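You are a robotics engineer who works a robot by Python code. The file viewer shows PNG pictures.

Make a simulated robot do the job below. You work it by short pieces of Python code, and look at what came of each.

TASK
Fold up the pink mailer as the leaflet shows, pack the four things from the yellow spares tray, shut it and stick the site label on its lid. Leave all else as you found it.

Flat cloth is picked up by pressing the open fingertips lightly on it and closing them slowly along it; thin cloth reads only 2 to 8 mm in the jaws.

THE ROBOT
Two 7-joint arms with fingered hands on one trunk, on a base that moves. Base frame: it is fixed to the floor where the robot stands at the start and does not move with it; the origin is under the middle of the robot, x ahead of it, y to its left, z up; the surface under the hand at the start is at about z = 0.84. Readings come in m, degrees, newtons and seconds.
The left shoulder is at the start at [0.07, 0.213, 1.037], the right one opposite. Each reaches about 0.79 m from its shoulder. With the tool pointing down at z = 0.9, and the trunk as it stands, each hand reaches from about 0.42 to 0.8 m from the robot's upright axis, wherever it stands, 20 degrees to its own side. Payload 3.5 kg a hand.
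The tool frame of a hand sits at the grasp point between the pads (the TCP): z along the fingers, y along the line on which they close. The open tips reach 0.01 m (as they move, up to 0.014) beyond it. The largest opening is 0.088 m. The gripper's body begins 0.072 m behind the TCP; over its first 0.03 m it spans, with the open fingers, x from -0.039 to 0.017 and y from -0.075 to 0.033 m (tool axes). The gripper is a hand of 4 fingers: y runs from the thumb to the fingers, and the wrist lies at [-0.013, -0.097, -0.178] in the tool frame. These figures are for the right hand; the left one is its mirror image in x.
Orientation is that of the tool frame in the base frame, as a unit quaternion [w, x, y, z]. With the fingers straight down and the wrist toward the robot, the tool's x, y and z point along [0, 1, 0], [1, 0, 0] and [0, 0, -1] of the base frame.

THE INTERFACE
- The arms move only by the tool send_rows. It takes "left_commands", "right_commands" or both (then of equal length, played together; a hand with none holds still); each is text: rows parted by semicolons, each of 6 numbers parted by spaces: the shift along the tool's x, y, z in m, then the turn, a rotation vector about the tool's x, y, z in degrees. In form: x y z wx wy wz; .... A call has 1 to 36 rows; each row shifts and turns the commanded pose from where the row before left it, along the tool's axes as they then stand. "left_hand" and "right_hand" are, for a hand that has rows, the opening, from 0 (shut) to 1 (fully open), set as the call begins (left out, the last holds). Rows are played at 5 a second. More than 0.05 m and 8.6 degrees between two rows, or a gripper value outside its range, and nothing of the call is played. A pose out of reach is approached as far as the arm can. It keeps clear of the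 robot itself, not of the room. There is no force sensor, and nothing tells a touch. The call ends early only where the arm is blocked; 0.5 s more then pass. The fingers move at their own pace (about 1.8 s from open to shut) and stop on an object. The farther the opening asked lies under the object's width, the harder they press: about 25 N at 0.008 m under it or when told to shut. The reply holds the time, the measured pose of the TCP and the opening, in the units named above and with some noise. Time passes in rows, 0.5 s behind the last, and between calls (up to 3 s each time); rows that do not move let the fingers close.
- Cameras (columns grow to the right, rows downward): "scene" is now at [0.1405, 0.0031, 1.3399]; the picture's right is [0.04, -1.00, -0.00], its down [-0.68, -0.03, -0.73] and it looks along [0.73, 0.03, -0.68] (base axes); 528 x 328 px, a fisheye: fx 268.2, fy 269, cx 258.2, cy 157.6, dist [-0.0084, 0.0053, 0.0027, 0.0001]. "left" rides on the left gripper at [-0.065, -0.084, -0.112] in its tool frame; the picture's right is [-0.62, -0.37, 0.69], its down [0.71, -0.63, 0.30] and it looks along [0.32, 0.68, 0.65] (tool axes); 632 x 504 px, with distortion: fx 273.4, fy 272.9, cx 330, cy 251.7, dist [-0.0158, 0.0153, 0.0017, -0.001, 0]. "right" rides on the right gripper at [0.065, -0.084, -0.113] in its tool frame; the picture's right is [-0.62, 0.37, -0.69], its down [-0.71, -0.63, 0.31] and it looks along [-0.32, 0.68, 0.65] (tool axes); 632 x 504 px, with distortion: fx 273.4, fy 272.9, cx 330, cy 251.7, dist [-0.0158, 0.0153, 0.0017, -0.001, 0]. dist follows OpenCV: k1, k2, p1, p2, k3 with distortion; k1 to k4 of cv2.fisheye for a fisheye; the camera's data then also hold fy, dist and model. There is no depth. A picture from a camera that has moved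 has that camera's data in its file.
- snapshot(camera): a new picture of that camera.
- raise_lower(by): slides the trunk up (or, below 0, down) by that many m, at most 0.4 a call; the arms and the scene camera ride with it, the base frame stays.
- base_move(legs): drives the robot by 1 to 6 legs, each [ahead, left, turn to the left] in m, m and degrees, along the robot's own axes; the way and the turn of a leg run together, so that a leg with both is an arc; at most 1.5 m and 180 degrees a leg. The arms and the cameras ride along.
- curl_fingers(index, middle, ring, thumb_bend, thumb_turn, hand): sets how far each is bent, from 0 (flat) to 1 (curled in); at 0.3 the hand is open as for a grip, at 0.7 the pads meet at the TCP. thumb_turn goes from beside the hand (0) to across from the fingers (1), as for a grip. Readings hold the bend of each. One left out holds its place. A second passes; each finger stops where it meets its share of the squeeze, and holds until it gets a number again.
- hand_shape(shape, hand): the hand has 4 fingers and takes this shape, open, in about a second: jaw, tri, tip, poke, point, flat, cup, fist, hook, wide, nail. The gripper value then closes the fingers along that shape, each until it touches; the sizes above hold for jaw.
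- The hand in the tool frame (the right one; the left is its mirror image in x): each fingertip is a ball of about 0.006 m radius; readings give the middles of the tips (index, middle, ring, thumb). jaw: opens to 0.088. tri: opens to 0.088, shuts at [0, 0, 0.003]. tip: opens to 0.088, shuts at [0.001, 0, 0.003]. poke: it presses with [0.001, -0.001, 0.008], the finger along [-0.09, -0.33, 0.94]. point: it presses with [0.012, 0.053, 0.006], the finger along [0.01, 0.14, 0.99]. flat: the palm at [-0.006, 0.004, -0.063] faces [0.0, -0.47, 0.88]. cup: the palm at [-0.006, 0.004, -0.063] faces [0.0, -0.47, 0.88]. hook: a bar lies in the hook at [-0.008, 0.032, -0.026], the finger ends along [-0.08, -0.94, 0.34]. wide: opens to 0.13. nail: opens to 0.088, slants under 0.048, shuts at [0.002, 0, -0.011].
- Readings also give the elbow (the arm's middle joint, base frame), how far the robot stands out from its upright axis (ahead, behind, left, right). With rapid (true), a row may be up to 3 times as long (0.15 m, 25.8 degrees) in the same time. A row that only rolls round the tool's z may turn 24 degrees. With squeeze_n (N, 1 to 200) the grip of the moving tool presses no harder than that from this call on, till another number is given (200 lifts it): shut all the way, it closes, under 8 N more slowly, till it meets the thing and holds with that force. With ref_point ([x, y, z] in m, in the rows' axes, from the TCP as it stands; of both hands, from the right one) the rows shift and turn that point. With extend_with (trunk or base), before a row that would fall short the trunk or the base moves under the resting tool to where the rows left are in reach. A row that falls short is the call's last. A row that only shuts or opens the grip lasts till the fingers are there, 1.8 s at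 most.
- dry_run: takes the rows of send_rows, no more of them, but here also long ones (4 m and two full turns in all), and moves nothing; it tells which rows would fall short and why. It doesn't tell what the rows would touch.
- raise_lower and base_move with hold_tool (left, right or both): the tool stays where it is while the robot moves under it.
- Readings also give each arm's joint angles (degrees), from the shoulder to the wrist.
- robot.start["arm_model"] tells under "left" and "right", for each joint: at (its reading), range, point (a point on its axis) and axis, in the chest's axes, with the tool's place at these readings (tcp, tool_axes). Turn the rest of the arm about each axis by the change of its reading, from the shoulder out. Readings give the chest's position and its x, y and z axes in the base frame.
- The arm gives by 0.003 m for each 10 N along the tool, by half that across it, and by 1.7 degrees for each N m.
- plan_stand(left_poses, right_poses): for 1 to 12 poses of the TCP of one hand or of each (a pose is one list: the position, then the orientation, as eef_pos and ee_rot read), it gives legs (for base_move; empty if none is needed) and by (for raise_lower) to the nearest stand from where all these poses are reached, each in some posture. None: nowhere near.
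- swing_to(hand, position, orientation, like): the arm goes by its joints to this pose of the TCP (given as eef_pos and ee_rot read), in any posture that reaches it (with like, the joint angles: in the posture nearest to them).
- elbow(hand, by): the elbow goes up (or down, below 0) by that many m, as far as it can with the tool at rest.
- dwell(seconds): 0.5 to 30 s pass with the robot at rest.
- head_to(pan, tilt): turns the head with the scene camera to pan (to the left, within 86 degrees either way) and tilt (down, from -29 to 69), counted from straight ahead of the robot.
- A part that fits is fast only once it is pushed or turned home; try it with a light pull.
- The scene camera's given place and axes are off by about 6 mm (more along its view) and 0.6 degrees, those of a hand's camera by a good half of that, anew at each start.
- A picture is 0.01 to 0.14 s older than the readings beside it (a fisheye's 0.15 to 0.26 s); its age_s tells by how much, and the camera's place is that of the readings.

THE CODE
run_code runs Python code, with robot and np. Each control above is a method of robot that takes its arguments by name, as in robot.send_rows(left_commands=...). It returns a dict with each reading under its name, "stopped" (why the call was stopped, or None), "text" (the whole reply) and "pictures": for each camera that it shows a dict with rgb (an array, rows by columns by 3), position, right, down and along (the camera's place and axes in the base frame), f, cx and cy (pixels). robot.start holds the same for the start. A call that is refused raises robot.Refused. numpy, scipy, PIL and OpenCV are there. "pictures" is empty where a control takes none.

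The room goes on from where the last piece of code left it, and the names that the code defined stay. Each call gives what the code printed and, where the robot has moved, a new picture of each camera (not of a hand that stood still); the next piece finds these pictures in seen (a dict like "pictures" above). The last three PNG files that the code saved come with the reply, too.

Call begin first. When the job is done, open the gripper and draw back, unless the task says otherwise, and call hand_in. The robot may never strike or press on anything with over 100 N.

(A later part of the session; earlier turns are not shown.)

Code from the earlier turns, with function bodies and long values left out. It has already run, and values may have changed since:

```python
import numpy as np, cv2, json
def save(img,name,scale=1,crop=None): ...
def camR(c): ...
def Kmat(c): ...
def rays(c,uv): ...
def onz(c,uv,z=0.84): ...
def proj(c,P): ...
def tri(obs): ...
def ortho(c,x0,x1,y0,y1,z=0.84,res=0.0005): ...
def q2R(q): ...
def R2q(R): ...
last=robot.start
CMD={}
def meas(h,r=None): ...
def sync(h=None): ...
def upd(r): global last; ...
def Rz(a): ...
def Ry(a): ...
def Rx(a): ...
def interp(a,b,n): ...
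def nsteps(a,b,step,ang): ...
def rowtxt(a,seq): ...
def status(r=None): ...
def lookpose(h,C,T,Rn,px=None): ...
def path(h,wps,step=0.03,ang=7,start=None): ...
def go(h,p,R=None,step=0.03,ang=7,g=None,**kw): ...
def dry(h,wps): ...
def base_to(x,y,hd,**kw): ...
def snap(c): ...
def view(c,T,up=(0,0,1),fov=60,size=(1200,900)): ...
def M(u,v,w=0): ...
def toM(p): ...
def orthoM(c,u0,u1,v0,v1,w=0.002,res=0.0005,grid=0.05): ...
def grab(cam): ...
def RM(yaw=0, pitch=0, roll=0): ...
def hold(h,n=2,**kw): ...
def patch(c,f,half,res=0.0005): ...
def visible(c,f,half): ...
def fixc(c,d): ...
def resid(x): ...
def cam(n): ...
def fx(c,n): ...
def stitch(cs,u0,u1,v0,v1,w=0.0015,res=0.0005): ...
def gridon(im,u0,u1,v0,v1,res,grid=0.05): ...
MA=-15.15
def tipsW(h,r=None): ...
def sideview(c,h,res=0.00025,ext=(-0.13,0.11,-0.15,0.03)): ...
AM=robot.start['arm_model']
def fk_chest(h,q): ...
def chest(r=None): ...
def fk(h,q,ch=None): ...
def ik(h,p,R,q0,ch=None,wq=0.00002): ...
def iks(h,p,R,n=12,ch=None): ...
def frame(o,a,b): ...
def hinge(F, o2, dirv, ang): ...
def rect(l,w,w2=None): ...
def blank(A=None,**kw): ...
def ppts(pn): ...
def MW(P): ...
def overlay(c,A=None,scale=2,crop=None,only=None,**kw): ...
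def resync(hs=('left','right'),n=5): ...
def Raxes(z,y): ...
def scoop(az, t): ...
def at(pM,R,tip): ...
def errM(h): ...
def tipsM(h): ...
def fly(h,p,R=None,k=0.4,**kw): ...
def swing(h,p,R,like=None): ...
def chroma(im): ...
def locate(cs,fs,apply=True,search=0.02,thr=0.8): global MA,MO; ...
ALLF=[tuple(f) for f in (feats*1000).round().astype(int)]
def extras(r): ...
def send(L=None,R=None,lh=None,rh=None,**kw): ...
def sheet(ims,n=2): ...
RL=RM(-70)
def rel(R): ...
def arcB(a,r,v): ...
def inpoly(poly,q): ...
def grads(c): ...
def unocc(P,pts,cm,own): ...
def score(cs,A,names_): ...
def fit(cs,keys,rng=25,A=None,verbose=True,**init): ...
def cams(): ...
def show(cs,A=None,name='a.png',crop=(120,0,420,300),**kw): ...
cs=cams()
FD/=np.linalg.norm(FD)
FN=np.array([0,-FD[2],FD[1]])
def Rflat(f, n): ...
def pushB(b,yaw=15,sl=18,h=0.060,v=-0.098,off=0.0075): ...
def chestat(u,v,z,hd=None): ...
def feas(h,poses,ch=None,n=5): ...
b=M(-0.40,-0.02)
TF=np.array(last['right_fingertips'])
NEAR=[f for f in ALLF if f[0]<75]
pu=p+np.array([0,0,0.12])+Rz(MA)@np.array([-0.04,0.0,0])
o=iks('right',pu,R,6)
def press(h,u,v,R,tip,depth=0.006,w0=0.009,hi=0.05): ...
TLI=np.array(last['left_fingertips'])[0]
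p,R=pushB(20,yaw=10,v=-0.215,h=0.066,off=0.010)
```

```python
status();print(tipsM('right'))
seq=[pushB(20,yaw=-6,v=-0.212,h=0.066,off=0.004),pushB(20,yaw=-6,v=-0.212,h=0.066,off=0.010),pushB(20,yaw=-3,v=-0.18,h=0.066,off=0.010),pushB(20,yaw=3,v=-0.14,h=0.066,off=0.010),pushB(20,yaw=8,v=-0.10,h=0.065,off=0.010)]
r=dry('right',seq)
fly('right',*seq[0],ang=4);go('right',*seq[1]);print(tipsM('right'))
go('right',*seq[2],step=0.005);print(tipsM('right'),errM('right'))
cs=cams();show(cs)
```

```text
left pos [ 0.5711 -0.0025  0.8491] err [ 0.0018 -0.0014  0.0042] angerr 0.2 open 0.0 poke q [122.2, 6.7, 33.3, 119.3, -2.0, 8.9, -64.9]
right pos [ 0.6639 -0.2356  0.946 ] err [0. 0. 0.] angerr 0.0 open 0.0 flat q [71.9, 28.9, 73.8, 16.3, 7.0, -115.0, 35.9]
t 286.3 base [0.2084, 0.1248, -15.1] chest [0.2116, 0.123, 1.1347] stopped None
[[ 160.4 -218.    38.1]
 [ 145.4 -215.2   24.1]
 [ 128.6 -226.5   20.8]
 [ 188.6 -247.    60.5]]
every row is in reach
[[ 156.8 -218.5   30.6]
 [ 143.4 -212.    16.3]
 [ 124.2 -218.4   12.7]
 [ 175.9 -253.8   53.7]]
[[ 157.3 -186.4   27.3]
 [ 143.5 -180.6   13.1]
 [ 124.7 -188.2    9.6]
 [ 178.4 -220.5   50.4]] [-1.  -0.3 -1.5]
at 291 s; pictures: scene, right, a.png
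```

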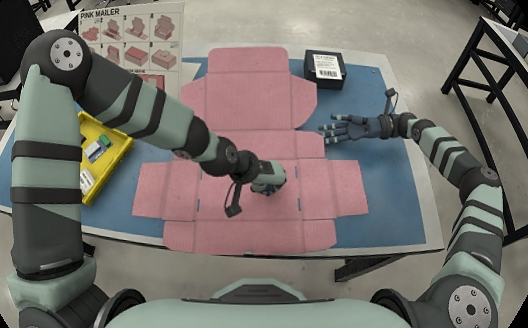

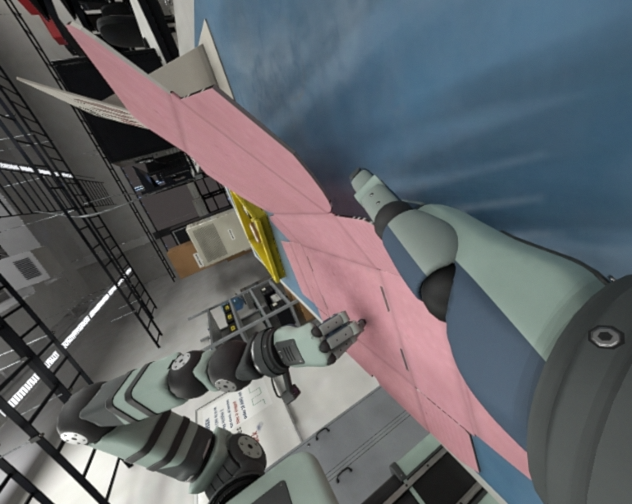

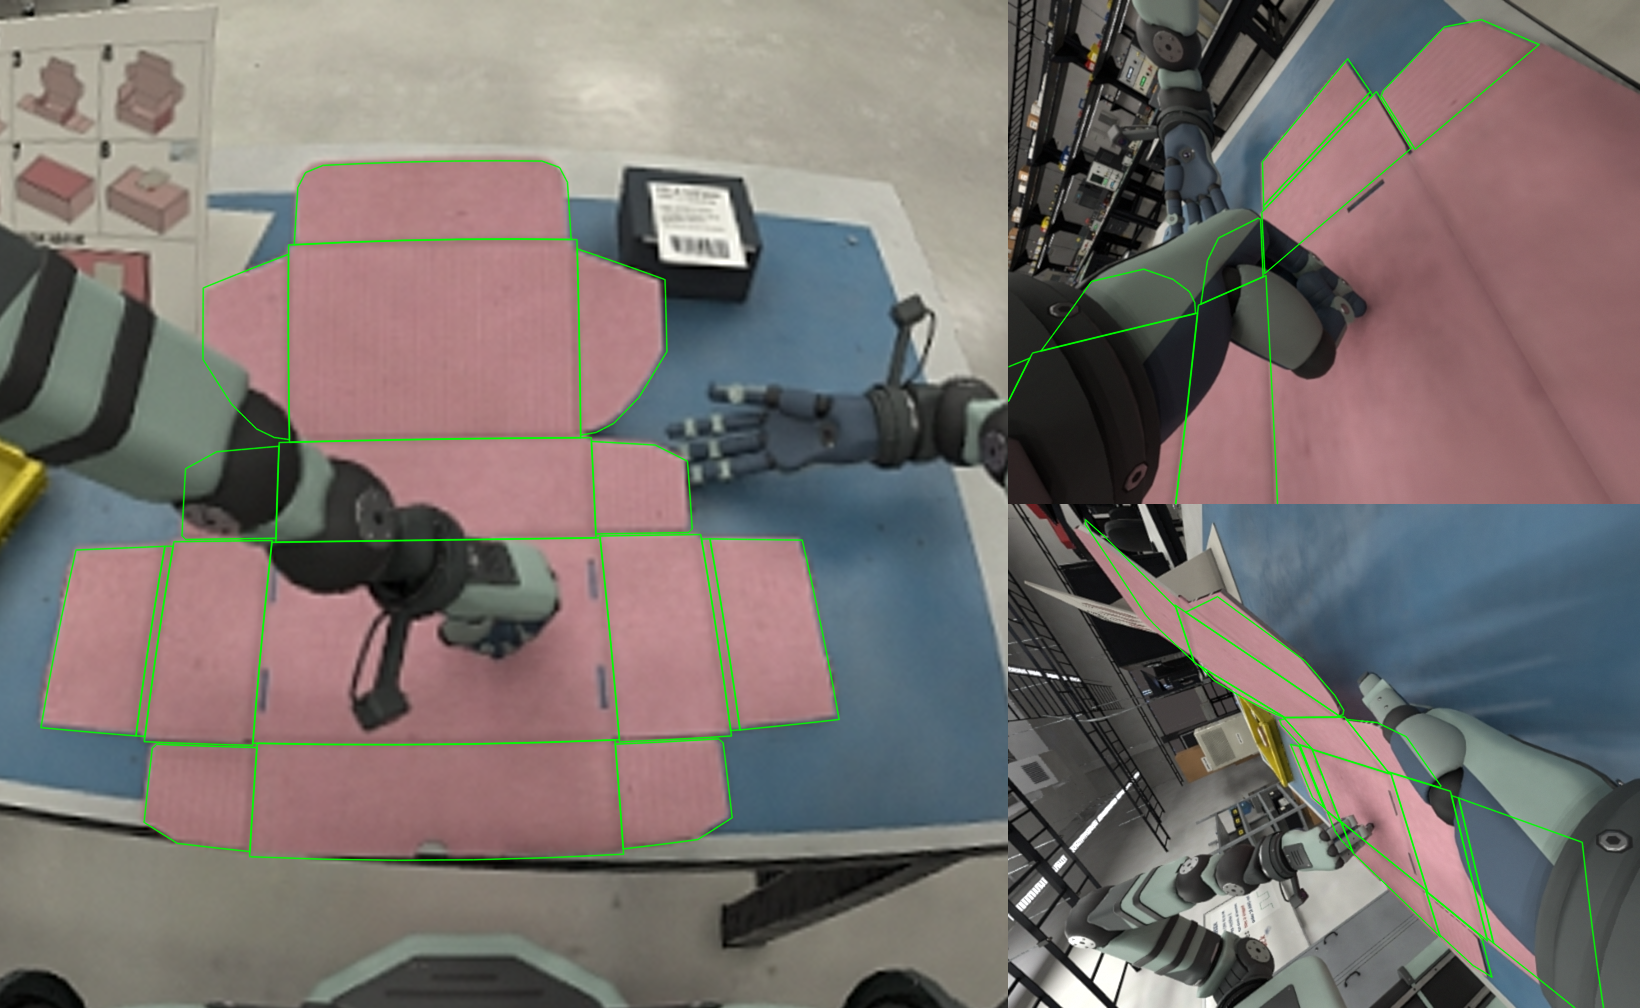

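```python
def pushB(b,yaw=15,sl=18,h=0.060,v=-0.098,off=0.0075,lag=18):
    a=np.radians(b);e=np.array([np.cos(a),0,np.sin(a)]);n=np.array([-np.sin(a),0,np.cos(a)]);y,s_=np.radians(yaw),np.radians(sl)
    a2=np.radians(b-lag);n2=np.array([-np.sin(a2),0,np.cos(a2)])
    return at(np.array([0.079,v,0.0015])+h*e-off*n,Rflat([-np.sin(y)*np.cos(s_),np.cos(y)*np.cos(s_),-np.sin(s_)],n2),TF[1])
seq=[pushB(20,yaw=-3,v=-0.18,h=0.066,off=0.015,sl=16),pushB(20,yaw=3,v=-0.14,h=0.066,off=0.015,sl=16),pushB(22,yaw=8,v=-0.102,h=0.066,off=0.015,sl=16)]
for s_ in seq: print((toM(s_[0]+TF@s_[1].T)*1000).round().ravel())
dry('right',seq)
for s_ in seq: go('right',*s_,step=0.006,ang=4);print(errM('right'))
cs=cams();ANG=fit(cs,['B','L','T','BR']);show(cs)
seq=[pushB(b,yaw=10,v=-0.10,h=0.064,off=0.010,lag=15) for b in (30,40,50,60)]
dry('right',seq)
```

```text
[ 163. -188.   19.  146. -180.   10.  127. -186.   12.  186. -225.   33.]
[ 164. -146.   19.  146. -140.   10.  127. -148.   12.  191. -181.   33.]
[ 164. -106.   22.  146. -102.   12.  128. -111.   14.  194. -138.   37.]
every row is in reach
[-0.8 -1.1  0.6]
[-1.  -0.8  1.8]
[ 0.5 -0.3 -1.1]
{'B': 20.5, 'L': 17.5, 'T': -3.5, 'BR': 21.5}
every row is in reach
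at 296 s; pictures: scene, right, a.png
```

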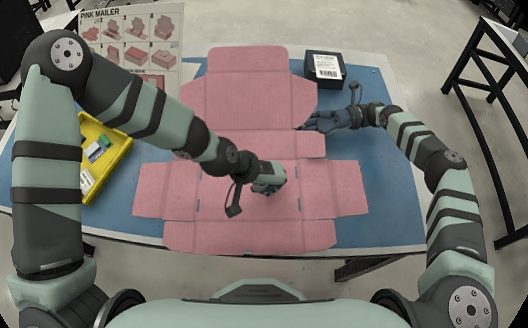

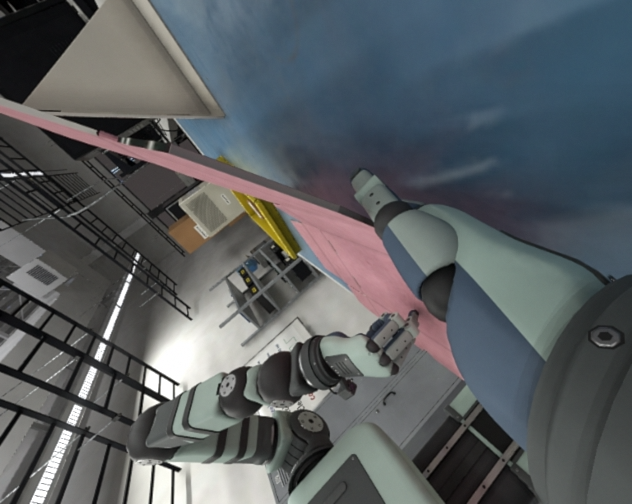

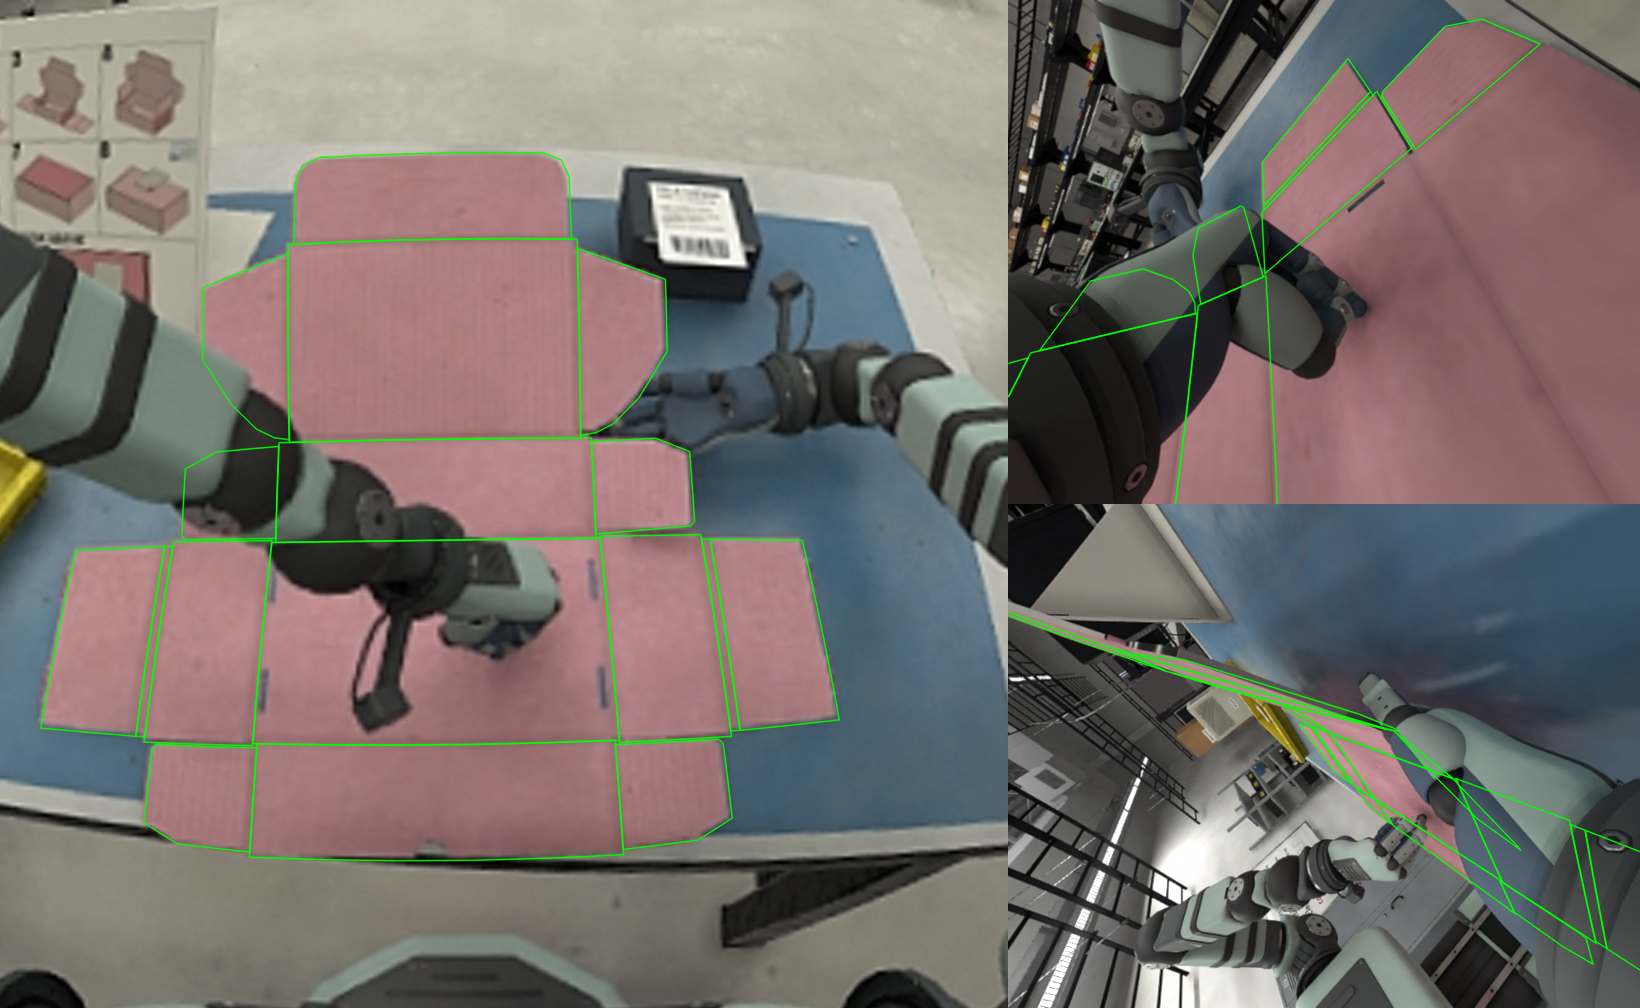

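```python
send(R=path('right',seq,step=0.006,ang=4));print(errM('right'),errM('left'))
cs=cams();ANG=fit(cs,['B','L','T','BR'],B=60,BR=10)
seq=[pushB(b,yaw=10,v=-0.10,h=0.064,off=0.010,lag=15) for b in (68,76,85)]
dry('right',seq)
send(R=path('right',seq,step=0.006,ang=4));print(errM('right'),errM('left'),last['right_fingertips'])
cs=cams();ANG=fit(cs,['B','L','T','BR'],B=85,BR=10);show(cs)
```

```text
[-0.2 -0.9 -1.4] [ 0.5 -1.3  3.7]
{'B': 54.5, 'L': 12.5, 'T': 2.5, 'BR': 9.0}
every row is in reach
[ 1.1 -1.9 -2.4] [-0.2  0.   3.7] [[0.0096, 0.0812, -0.0211], [-0.0084, 0.0884, -0.0171], [-0.0287, 0.0818, -0.0191], [0.0332, 0.0484, -0.0396]]
{'B': 79.0, 'L': 0.0, 'T': 5.5, 'BR': 7.0}
at 301 s; pictures: scene, right, a.png
```

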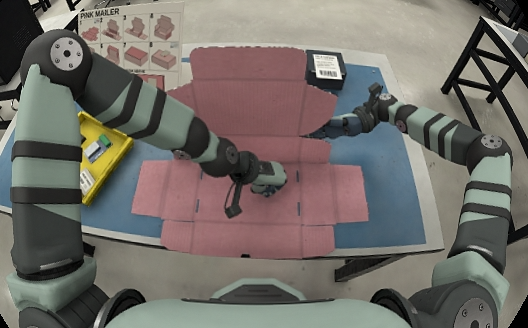

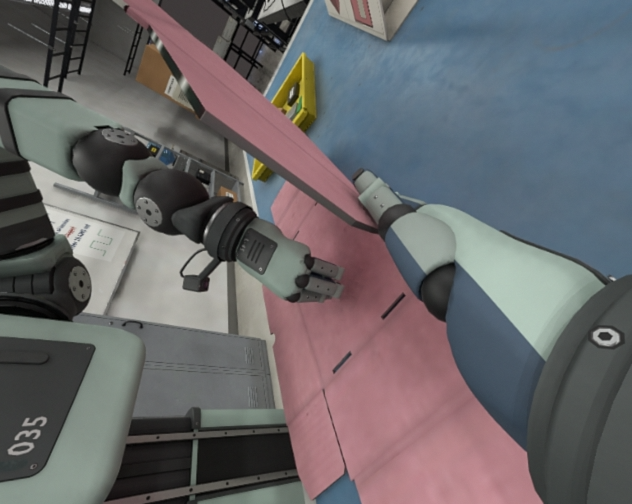

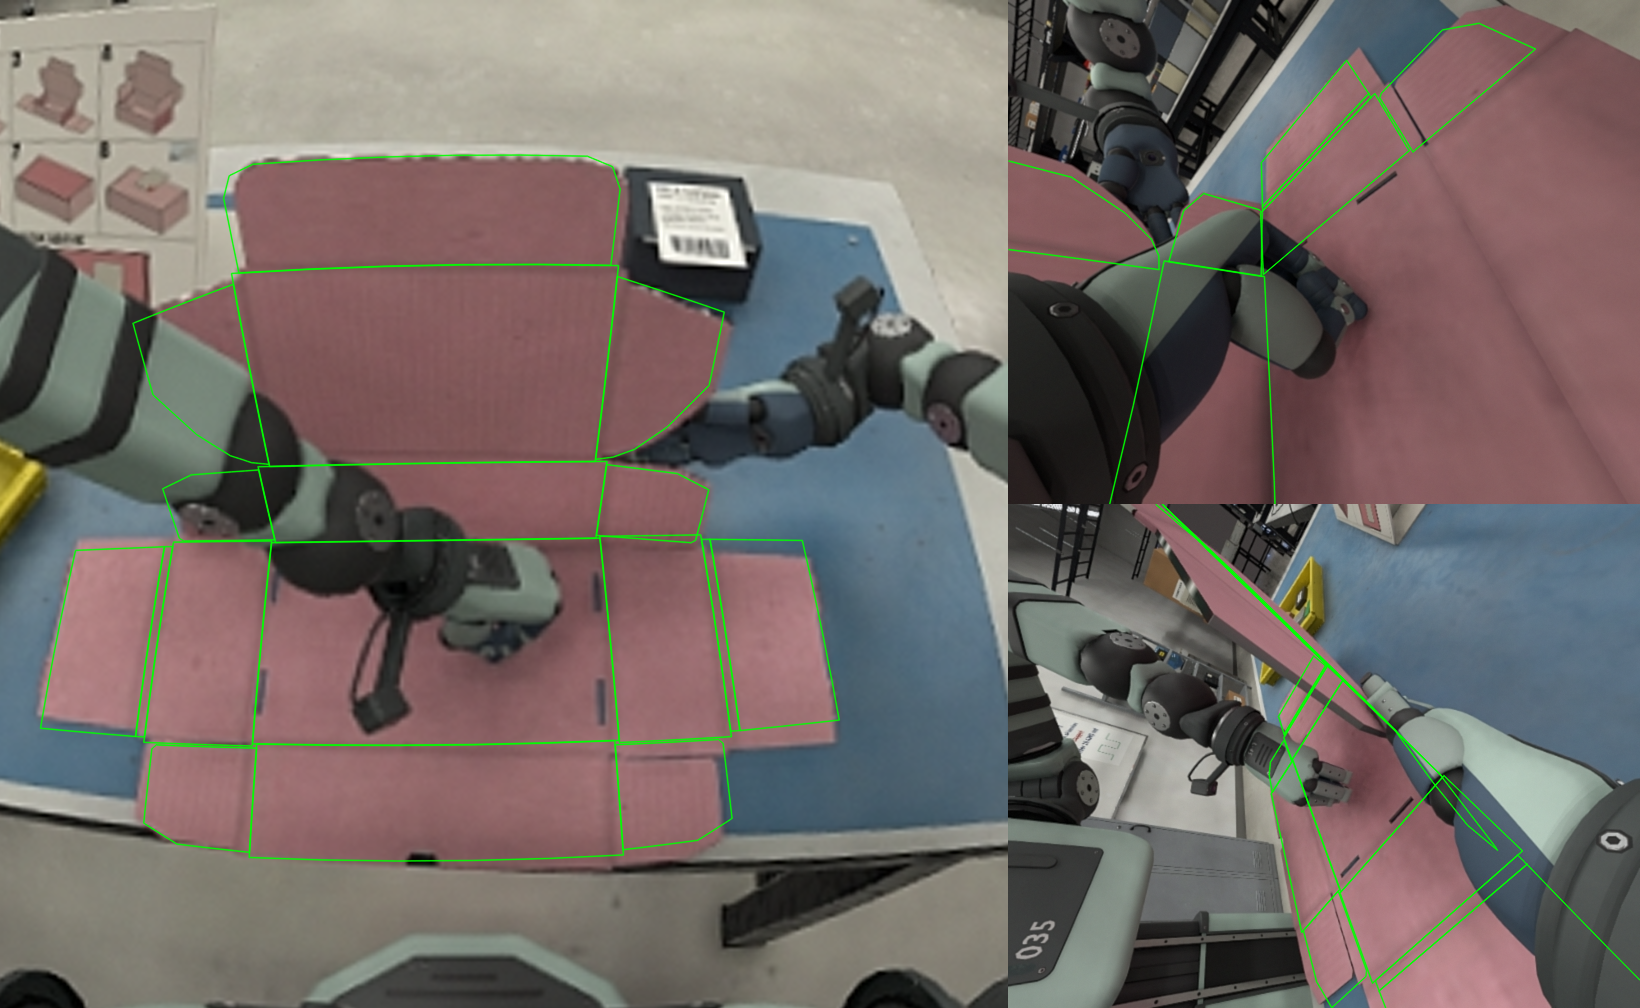

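```python
locate(cs,NEAR,search=0.025);ANG=fit(cs,['B','L','T','BR'],B=72,L=12,T=0,BR=10)
p,R=CMD['right']
go('right',p+Rz(MA)@np.array([0.045,-0.0,-0.025]),R,step=0.005)
go('right',p+Rz(MA)@np.array([0.045,-0.09,-0.015]),Rz(-12)@R,step=0.01)
upd(robot.dwell(seconds=2))
cs=cams();locate(cs,NEAR);ANG=fit(cs,['B','L','T','BR'],B=50,L=15,T=0,BR=10);show(cs)
```

```text
locate n=14 du -3.6 dv 1.5 da -2.33 rms 3.2
{'B': 71.0, 'L': 11.0, 'T': 0.0, 'BR': 4.5}
locate n=15 du -0.4 dv 0.3 da -0.06 rms 3.8
{'B': 35.0, 'L': 11.5, 'T': -9.5, 'BR': 3.5}
at 309 s; pictures: scene, right, a.png
```

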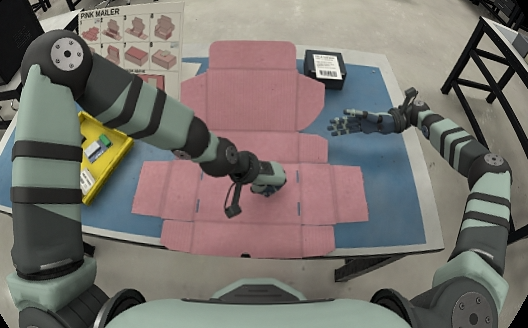

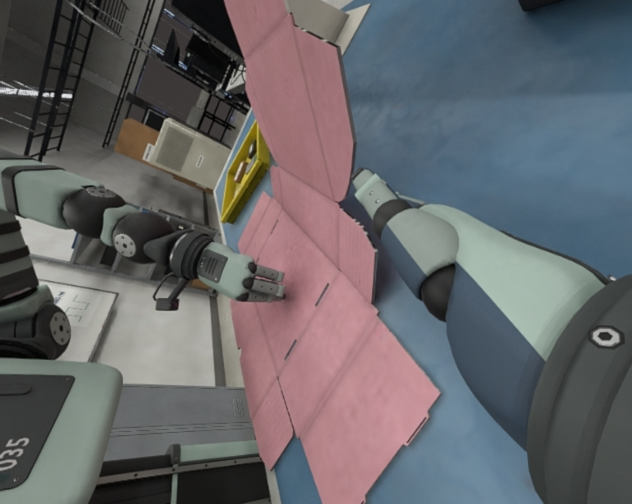

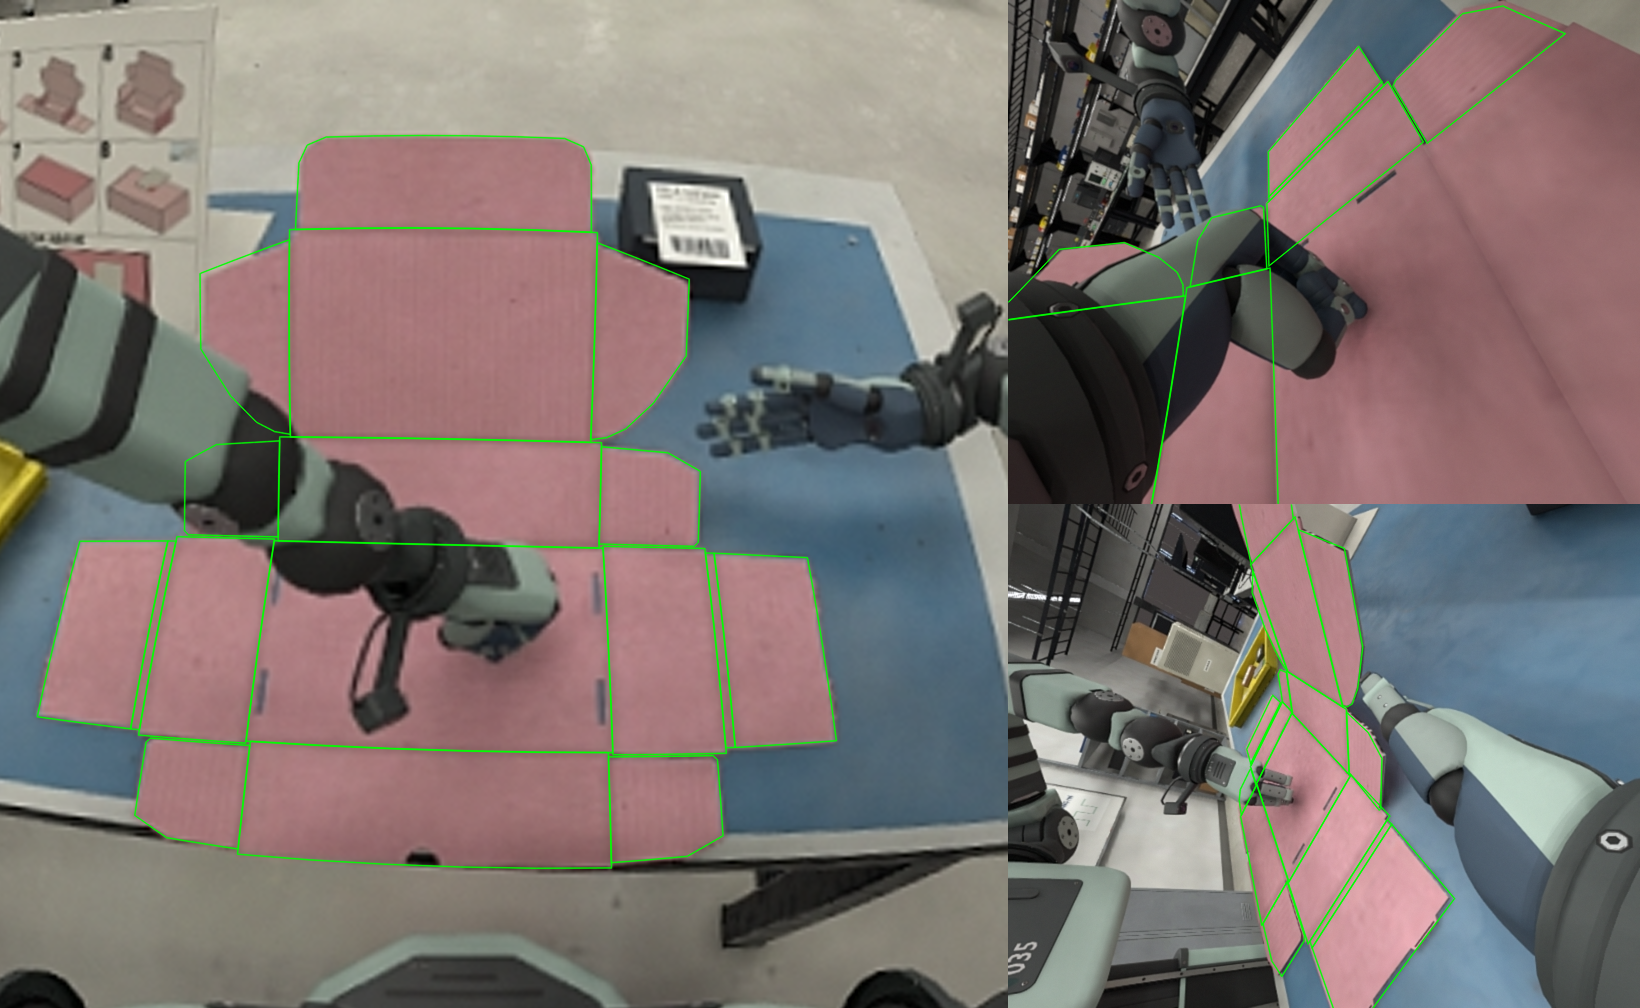

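```python
c0=cam('right')
upd(robot.dwell(seconds=25))
cs=cams();ANG=fit(cs,['B','L','T','BR'],rng=10)
d=np.abs(cs[2]['rgb'].astype(int)-c0['rgb']).sum(2);save(np.hstack([c0['rgb'],cs[2]['rgb'],np.clip(d*2,0,255).astype(np.uint8)[...,None].repeat(3,2)])[:,:],'a.png')
```

```text
{'B': 34.5, 'L': 12.5, 'T': -5.5, 'BR': 3.0}
at 334 s; pictures: scene, a.png
```

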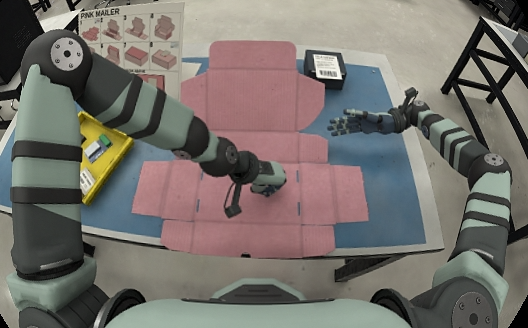

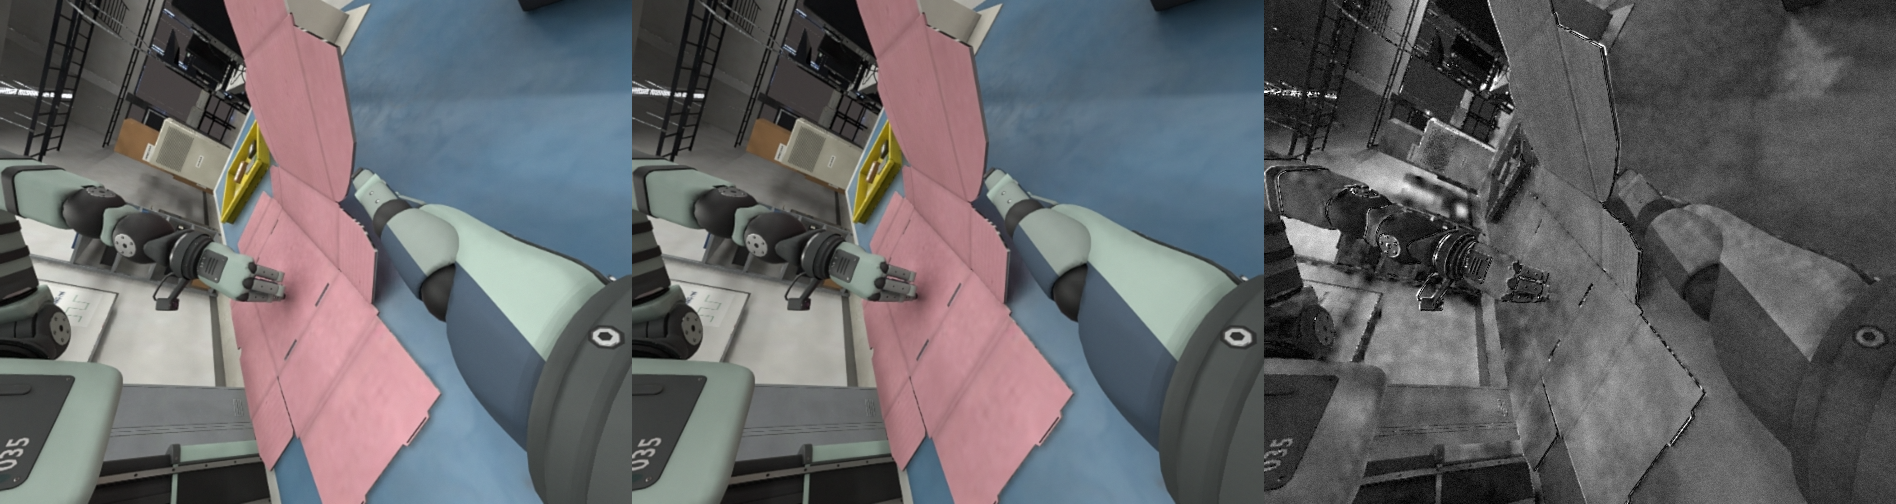

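```python
def chain(pts,rs,n=3):
    out=[]
    for i in range(len(pts)-1):
        for t in np.arange(n)/n: out.append([*(np.array(pts[i])*(1-t)+np.array(pts[i+1])*t),rs[i]*(1-t)+rs[i+1]*t])
    out.append([*pts[-1],rs[-1]]);return out
def knee(a,b,L1,L2,side):
    a=np.array(a,float);b=np.array(b,float);d=np.linalg.norm(b-a);e=(b-a)/d;d=min(d,L1+L2-1e-3)
    x=(L1**2-L2**2+d*d)/(2*d);s_=np.array(side,float);s_-=e*(s_@e);s_/=np.linalg.norm(s_)
    return a+e*x+s_*np.sqrt(max(L1**2-x*x,0))
def hspheres(h,tips):
    T=np.array(tips,float)*1000
    if h=='left': T=T*[-1,1,1]
    S={}
    for i,(nm,x) in enumerate([('index',6),('middle',-9),('ring',-24)]):
        m=np.array([x,27+(2 if i==1 else 0),-66+(1 if i==1 else 0)]);e=T[i]-m;d=np.linalg.norm(e);side=np.array([0,e[2],-e[1]])
        L2=np.interp(d,[40,55,72,80],[28,33,36,41]);k=knee(m,T[i],38.5,L2,side)
        dk=knee(k,T[i],22,15,np.array([0,(T[i]-k)[2],-(T[i]-k)[1]]))
        S[nm]=chain([m,k,dk,T[i]],[9,7.5,6.8,6.2],3)
    b=np.array([0,-22,-85.]);e=T[3]-b;d=np.linalg.norm(e);side=np.array([0,-e[2],e[1]])
    k=knee(b,T[3],42,np.interp(d,[58,75,91],[36,42,49]),side);dk=knee(k,T[3],29,20,np.array([0,-(T[3]-k)[2],(T[3]-k)[1]]))
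    S['thumb']=chain([b,k,dk,T[3]],[13,11,7.5,6.5],3)
    S['palm']=chain([(-24,-30,-103),(-25,20,-70)],[16,12],4)+chain([(0,-30,-103),(4,20,-71)],[17,12],4)
    S['wrist']=chain([(-13,-50,-118),(-13,-70,-143),(-13,-97,-178)],[34,33,42],2)
    S['cam']=chain([(15,-70,-138),(70,-94,-123)],[8,8],3)+[[70,-94,-123,23]]
    out={}
    for k_,v in S.items():
        v=np.array(v,float)
        if h=='left': v[:,0]*=-1
        out[k_]=v/1000
    return out
def placed(h,pose,tips=None,q=None,ch=None):
    S=hspheres(h,last[h+'_fingertips'] if tips is None else tips);p,R=pose
    o={k:np.c_[toM(p+v[:,:3]@R.T),v[:,3]] for k,v in S.items()}
    if q is not None:
        pts=toM(fk(h,q,ch)[2]);o['arm']=np.array(chain([pts[5],pts[4],pts[3]],[0.045,0.05,0.055],4))
    return o
def pdist(pn,X):
    (o,e1,e2,n),poly=pn;q=X*1000-o;uv=np.c_[q@e1,q@e2];p=np.array(poly,float);e=np.roll(p,-1,0)-p
    t=np.clip(((uv[:,None]-p[None])*e[None]).sum(2)/(e*e).sum(1)[None],0,1);d=np.linalg.norm(uv[:,None]-p[None]-t[...,None]*e[None],axis=2).min(1)
    d[inpoly(poly,uv)]=0
    return np.hypot(d,q@n)-1.3
OBS={'disp':(np.array([0.930,-0.272,0.84]),-18,(0.085,0.062,0.08)),'tray':(np.array([0.805,0.475,0.84]),38,(0.135,0.105,0.055))}
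def clear(h,pose,A=None,tips=None,q=None,ch=None,thr=8,skip=(),other=None,**kw):
    S=placed(h,pose,tips,q,ch);P=blank(A,**kw);out=[]
    for k,v in S.items():
        for nm,pn in P.items():
            if nm in skip: continue
            d=(pdist(pn,v[:,:3])-v[:,3]*1000).min()
            if d<thr: out.append((round(d),k,nm))
        d=((v[:,2]-v[:,3])*1000).min()
        if d<thr: out.append((round(d),k,'table'))
        for nm,(c0,an,sz) in OBS.items():
            x=(MW(v[:,:3])-c0)@Rz(an);d=((np.linalg.norm(np.maximum(np.abs(x)-sz,0),axis=1)-v[:,3])*1000).min()
            if d<thr+10: out.append((round(d),k,nm))
        if other is not None:
            for k2,v2 in other.items():
                d=((np.linalg.norm(v[:,None,:3]-v2[None,:,:3],axis=2)-v[:,None,3]-v2[None,:,3])*1000).min()
                if d<thr+10: out.append((round(d),k,'other '+k2))
    return ' '.join('%s/%s:%d'%(b,c,a) for a,b,c in sorted(out))
def drawS(im,c,S,scale):
    for k,v in S.items():
        uv=proj(c,MW(v[:,:3]));d=np.linalg.norm(MW(v[:,:3])-c['position'],axis=1)
        for (x,y),r in zip(uv,v[:,3]/d*c['f']):
            if abs(x)<3000 and abs(y)<3000: cv2.circle(im,(int((x+.5)*scale),int((y+.5)*scale)),int(r*scale),(255,255,0),1,cv2.LINE_AA)
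    return im
im=overlay(cs[0],scale=3)
for h in ['left','right']: drawS(im,cs[0],placed(h,meas(h),q=last[h+'_joint angles']),3)
for nm,(c0,an,sz) in OBS.items():
    for z in (0,1): cv2.polylines(im,[np.int32(proj(cs[0],c0+np.array([[a*sz[0],b*sz[1],z*sz[2]] for a,b in [(1,1),(1,-1),(-1,-1),(-1,1)]])@Rz(an).T)*3)],True,(255,0,0),1)
save(im,'a.png')
im=overlay(cs[2]);drawS(im,cs[2],placed('left',meas('left'),q=last['left_joint angles']),2);save(im,'b.png')
```

```text
at 334 s; pictures: a.png, b.png
```

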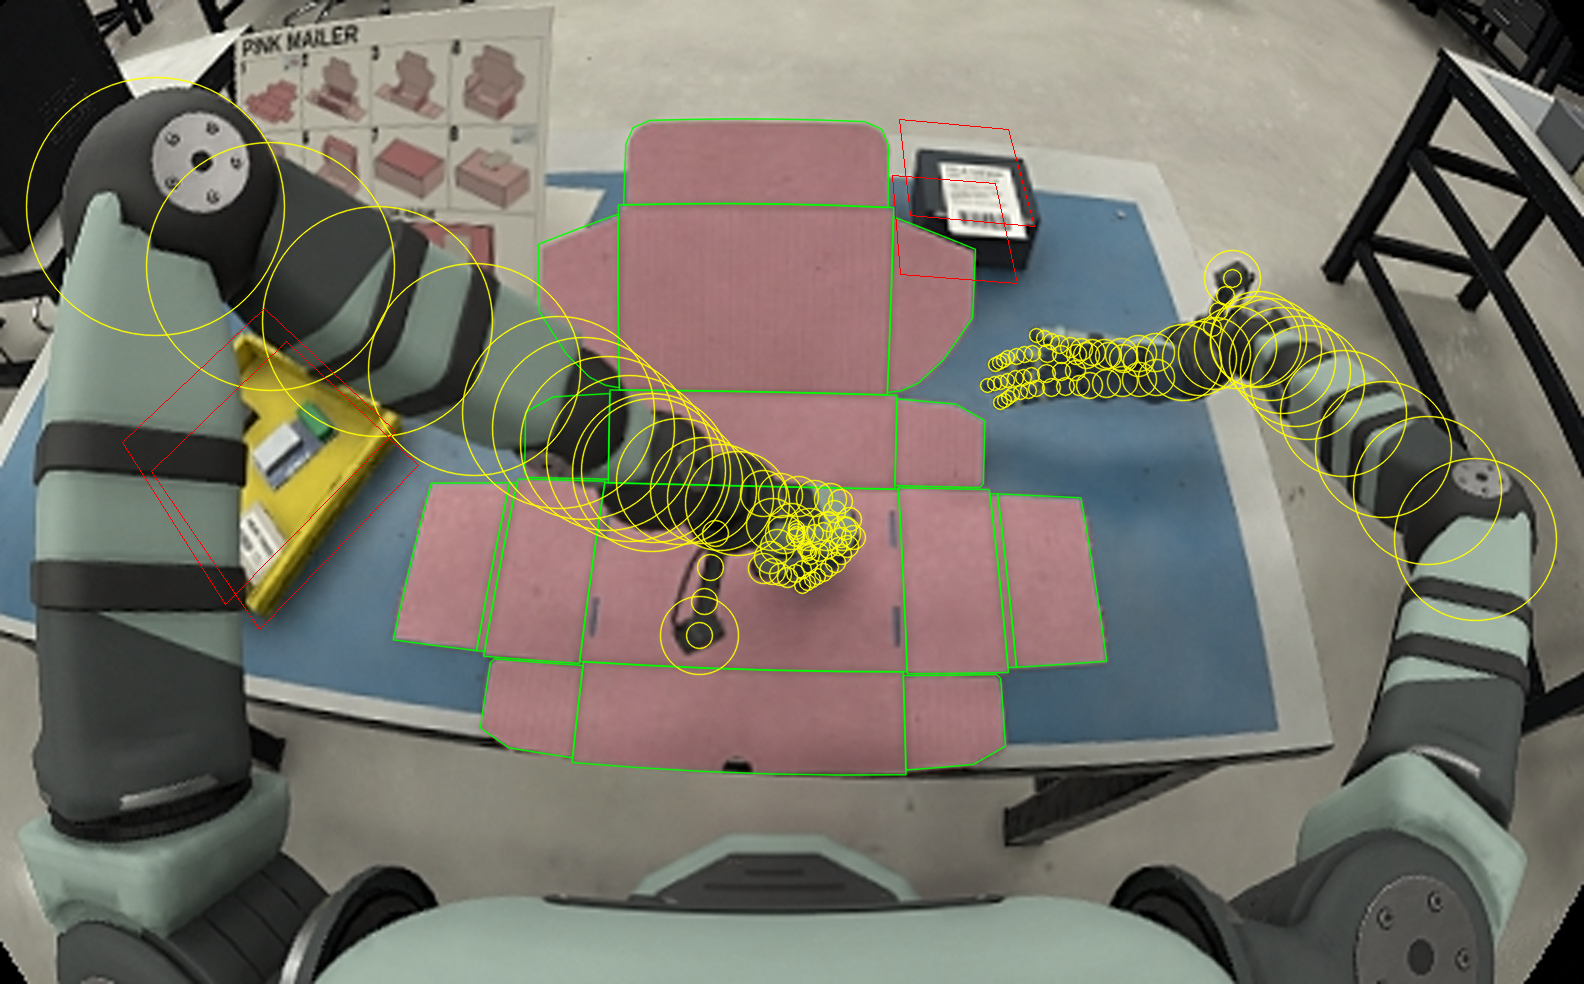

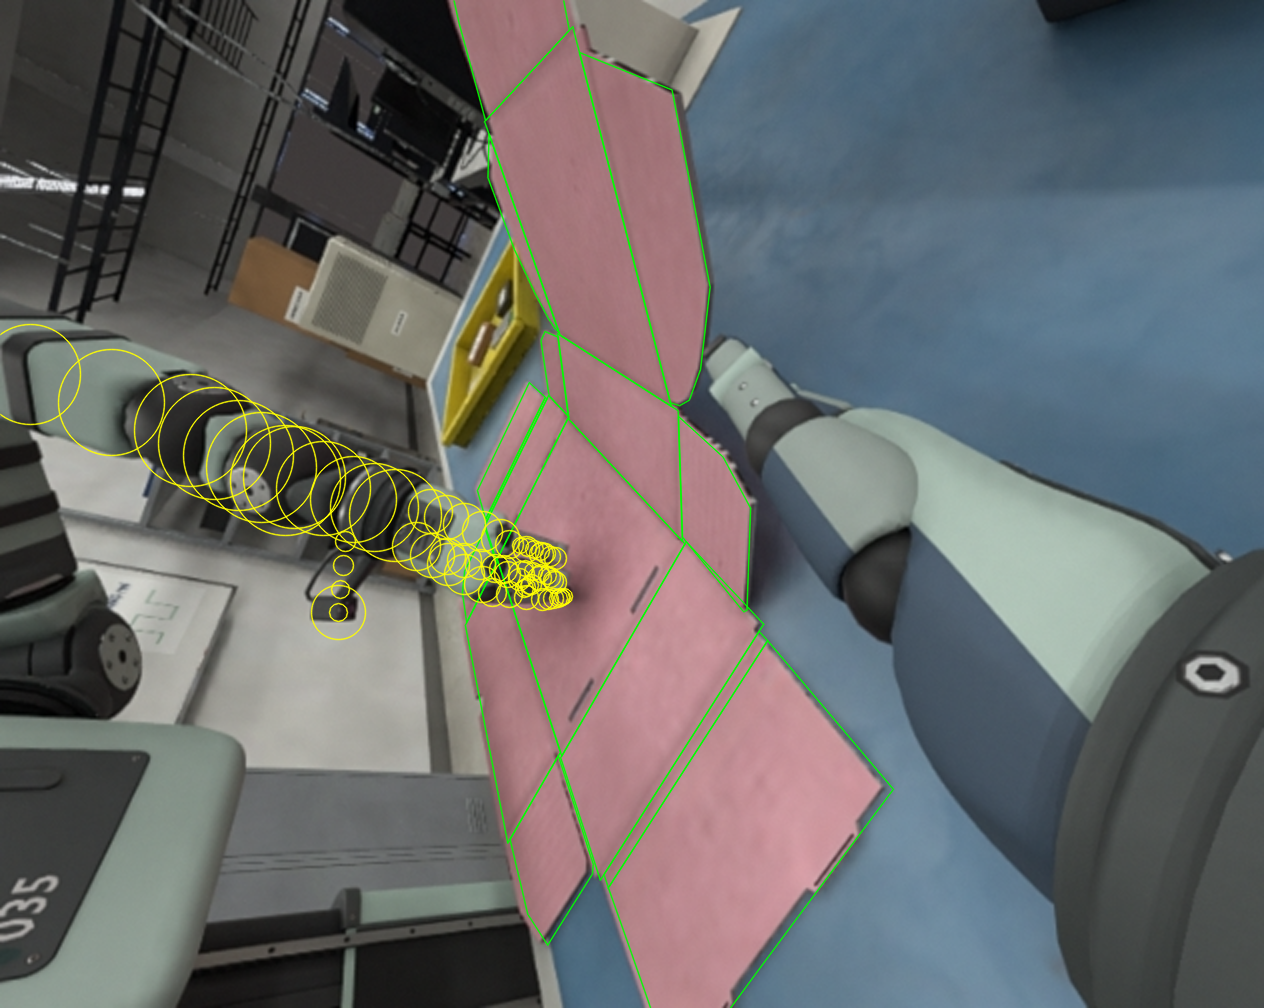

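```python
OBS['disp']=(np.array([0.903,-0.279,0.84]),-18,(0.073,0.06,0.08))
OBS['tray']=(np.array([0.795,0.475,0.84]),36,(0.135,0.10,0.05))
TL=np.array(last['left_fingertips'])
for u,v,yw,pi,ro in [(-0.04,-0.10,-70,35,0),(-0.06,-0.10,-60,35,0),(-0.06,-0.10,-50,30,0),(-0.04,-0.10,-50,30,-10),(-0.06,-0.10,-75,30,20)]:
    P=at((u,v,0.009),RM(yw,pi,ro),TLI);o=iks('left',*P,n=4)
    if not o: print('no ik');continue
    q=ik('left',*P,last['left_joint angles'])[0]
    print((u,v,yw,pi,ro),q.round(),round(o[0][0]),'|',clear('left',P,q=q,B=120,L=12,T=-4,thr=15))
```

```text
(-0.04, -0.1, -70, 35, 0) [  92.   22.   33.  123.  -42.   21. -111.] 20 | arm/WL:-17 index/base:-2 index/table:1 thumb/base:7 thumb/table:10
(-0.06, -0.1, -60, 35, 0) [  83.   22.   35.  130.  -52.   36. -125.] 14 | index/base:-2 index/table:1 index/F:6 thumb/base:7 thumb/F:8 arm/WL:10 thumb/table:10
(-0.06, -0.1, -50, 30, 0) [  79.   17.   38.  133.  -61.   53. -132.] 11 | index/base:-1 index/table:2 index/F:5 arm/WL:8 thumb/F:10 thumb/base:10 thumb/table:13
(-0.04, -0.1, -50, 30, -10) [  88.   19.   35.  129.  -48.   45. -103.] 15 | arm/WL:-2 index/base:-1 index/table:2 thumb/base:10 thumb/table:13
(-0.06, -0.1, -75, 30, 20) [  92.   19.   33.  130.  -44.   34. -136.] 14 | index/base:-2 arm/WL:0 index/table:1 index/F:9 thumb/base:9 thumb/F:10 thumb/table:12
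at 334 s; pictures: none, as the robot has not moved
```

```python
go('left',CMD['left'][0]+np.array([0,0,0.03]))
RLo=RM(-62,35,0)
dry('left',[at((-0.052,-0.10,0.04),RLo,TLI),at((-0.052,-0.10,0.003),RLo,TLI)])
press('left',-0.052,-0.10,RLo,TLI,depth=0.007,hi=0.04);print(last['left_fingertips'][0],last['left_joint angles'])
seq=[pushB(33,yaw=-5,v=-0.21,h=0.062,off=0.018,sl=16),pushB(33,yaw=3,v=-0.15,h=0.062,off=0.018,sl=16),pushB(35,yaw=10,v=-0.095,h=0.062,off=0.014,sl=16)]
seq2=[pushB(b,yaw=y,v=-0.095,h=0.062,off=0.009,lag=15) for b,y in [(45,10),(60,10),(75,10),(90,8),(100,5)]]
dry('right',seq+seq2)
for s_ in seq: print(clear('right',s_))
send(R=path('right',seq,step=0.01,ang=5));send(R=path('right',seq2,step=0.005,ang=4));print(errM('right'),errM('left'))
cs=cams();locate(cs,NEAR);ANG=fit(cs,['B','L','T','BR'],B=92,BR=5);show(cs)
```

```text
every row is in reach
press left [-0.3 -0.7  5.3] [ -51.5 -101.6    6.1]
[-0.0022, 0.0011, 0.0036] [85.8, 23.0, 34.7, 129.3, -49.0, 33.1, -121.3]
every row is in reach
ring/table:8
ring/BR:5 ring/table:8
ring/BR:-9 thumb/WR:-8 palm/BR:-7 ring/B:-2 middle/BR:1 middle/B:4
[ 0.8 -2.8 -0.7] [-0.7  0.5  5.2]
locate n=8 du 1.2 dv -1.8 da -0.75 rms 3.0
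{'B': 97.0, 'L': 13.5, 'T': -3.5, 'BR': 6.0}
at 349 s; pictures: scene, right, left, a.png
```

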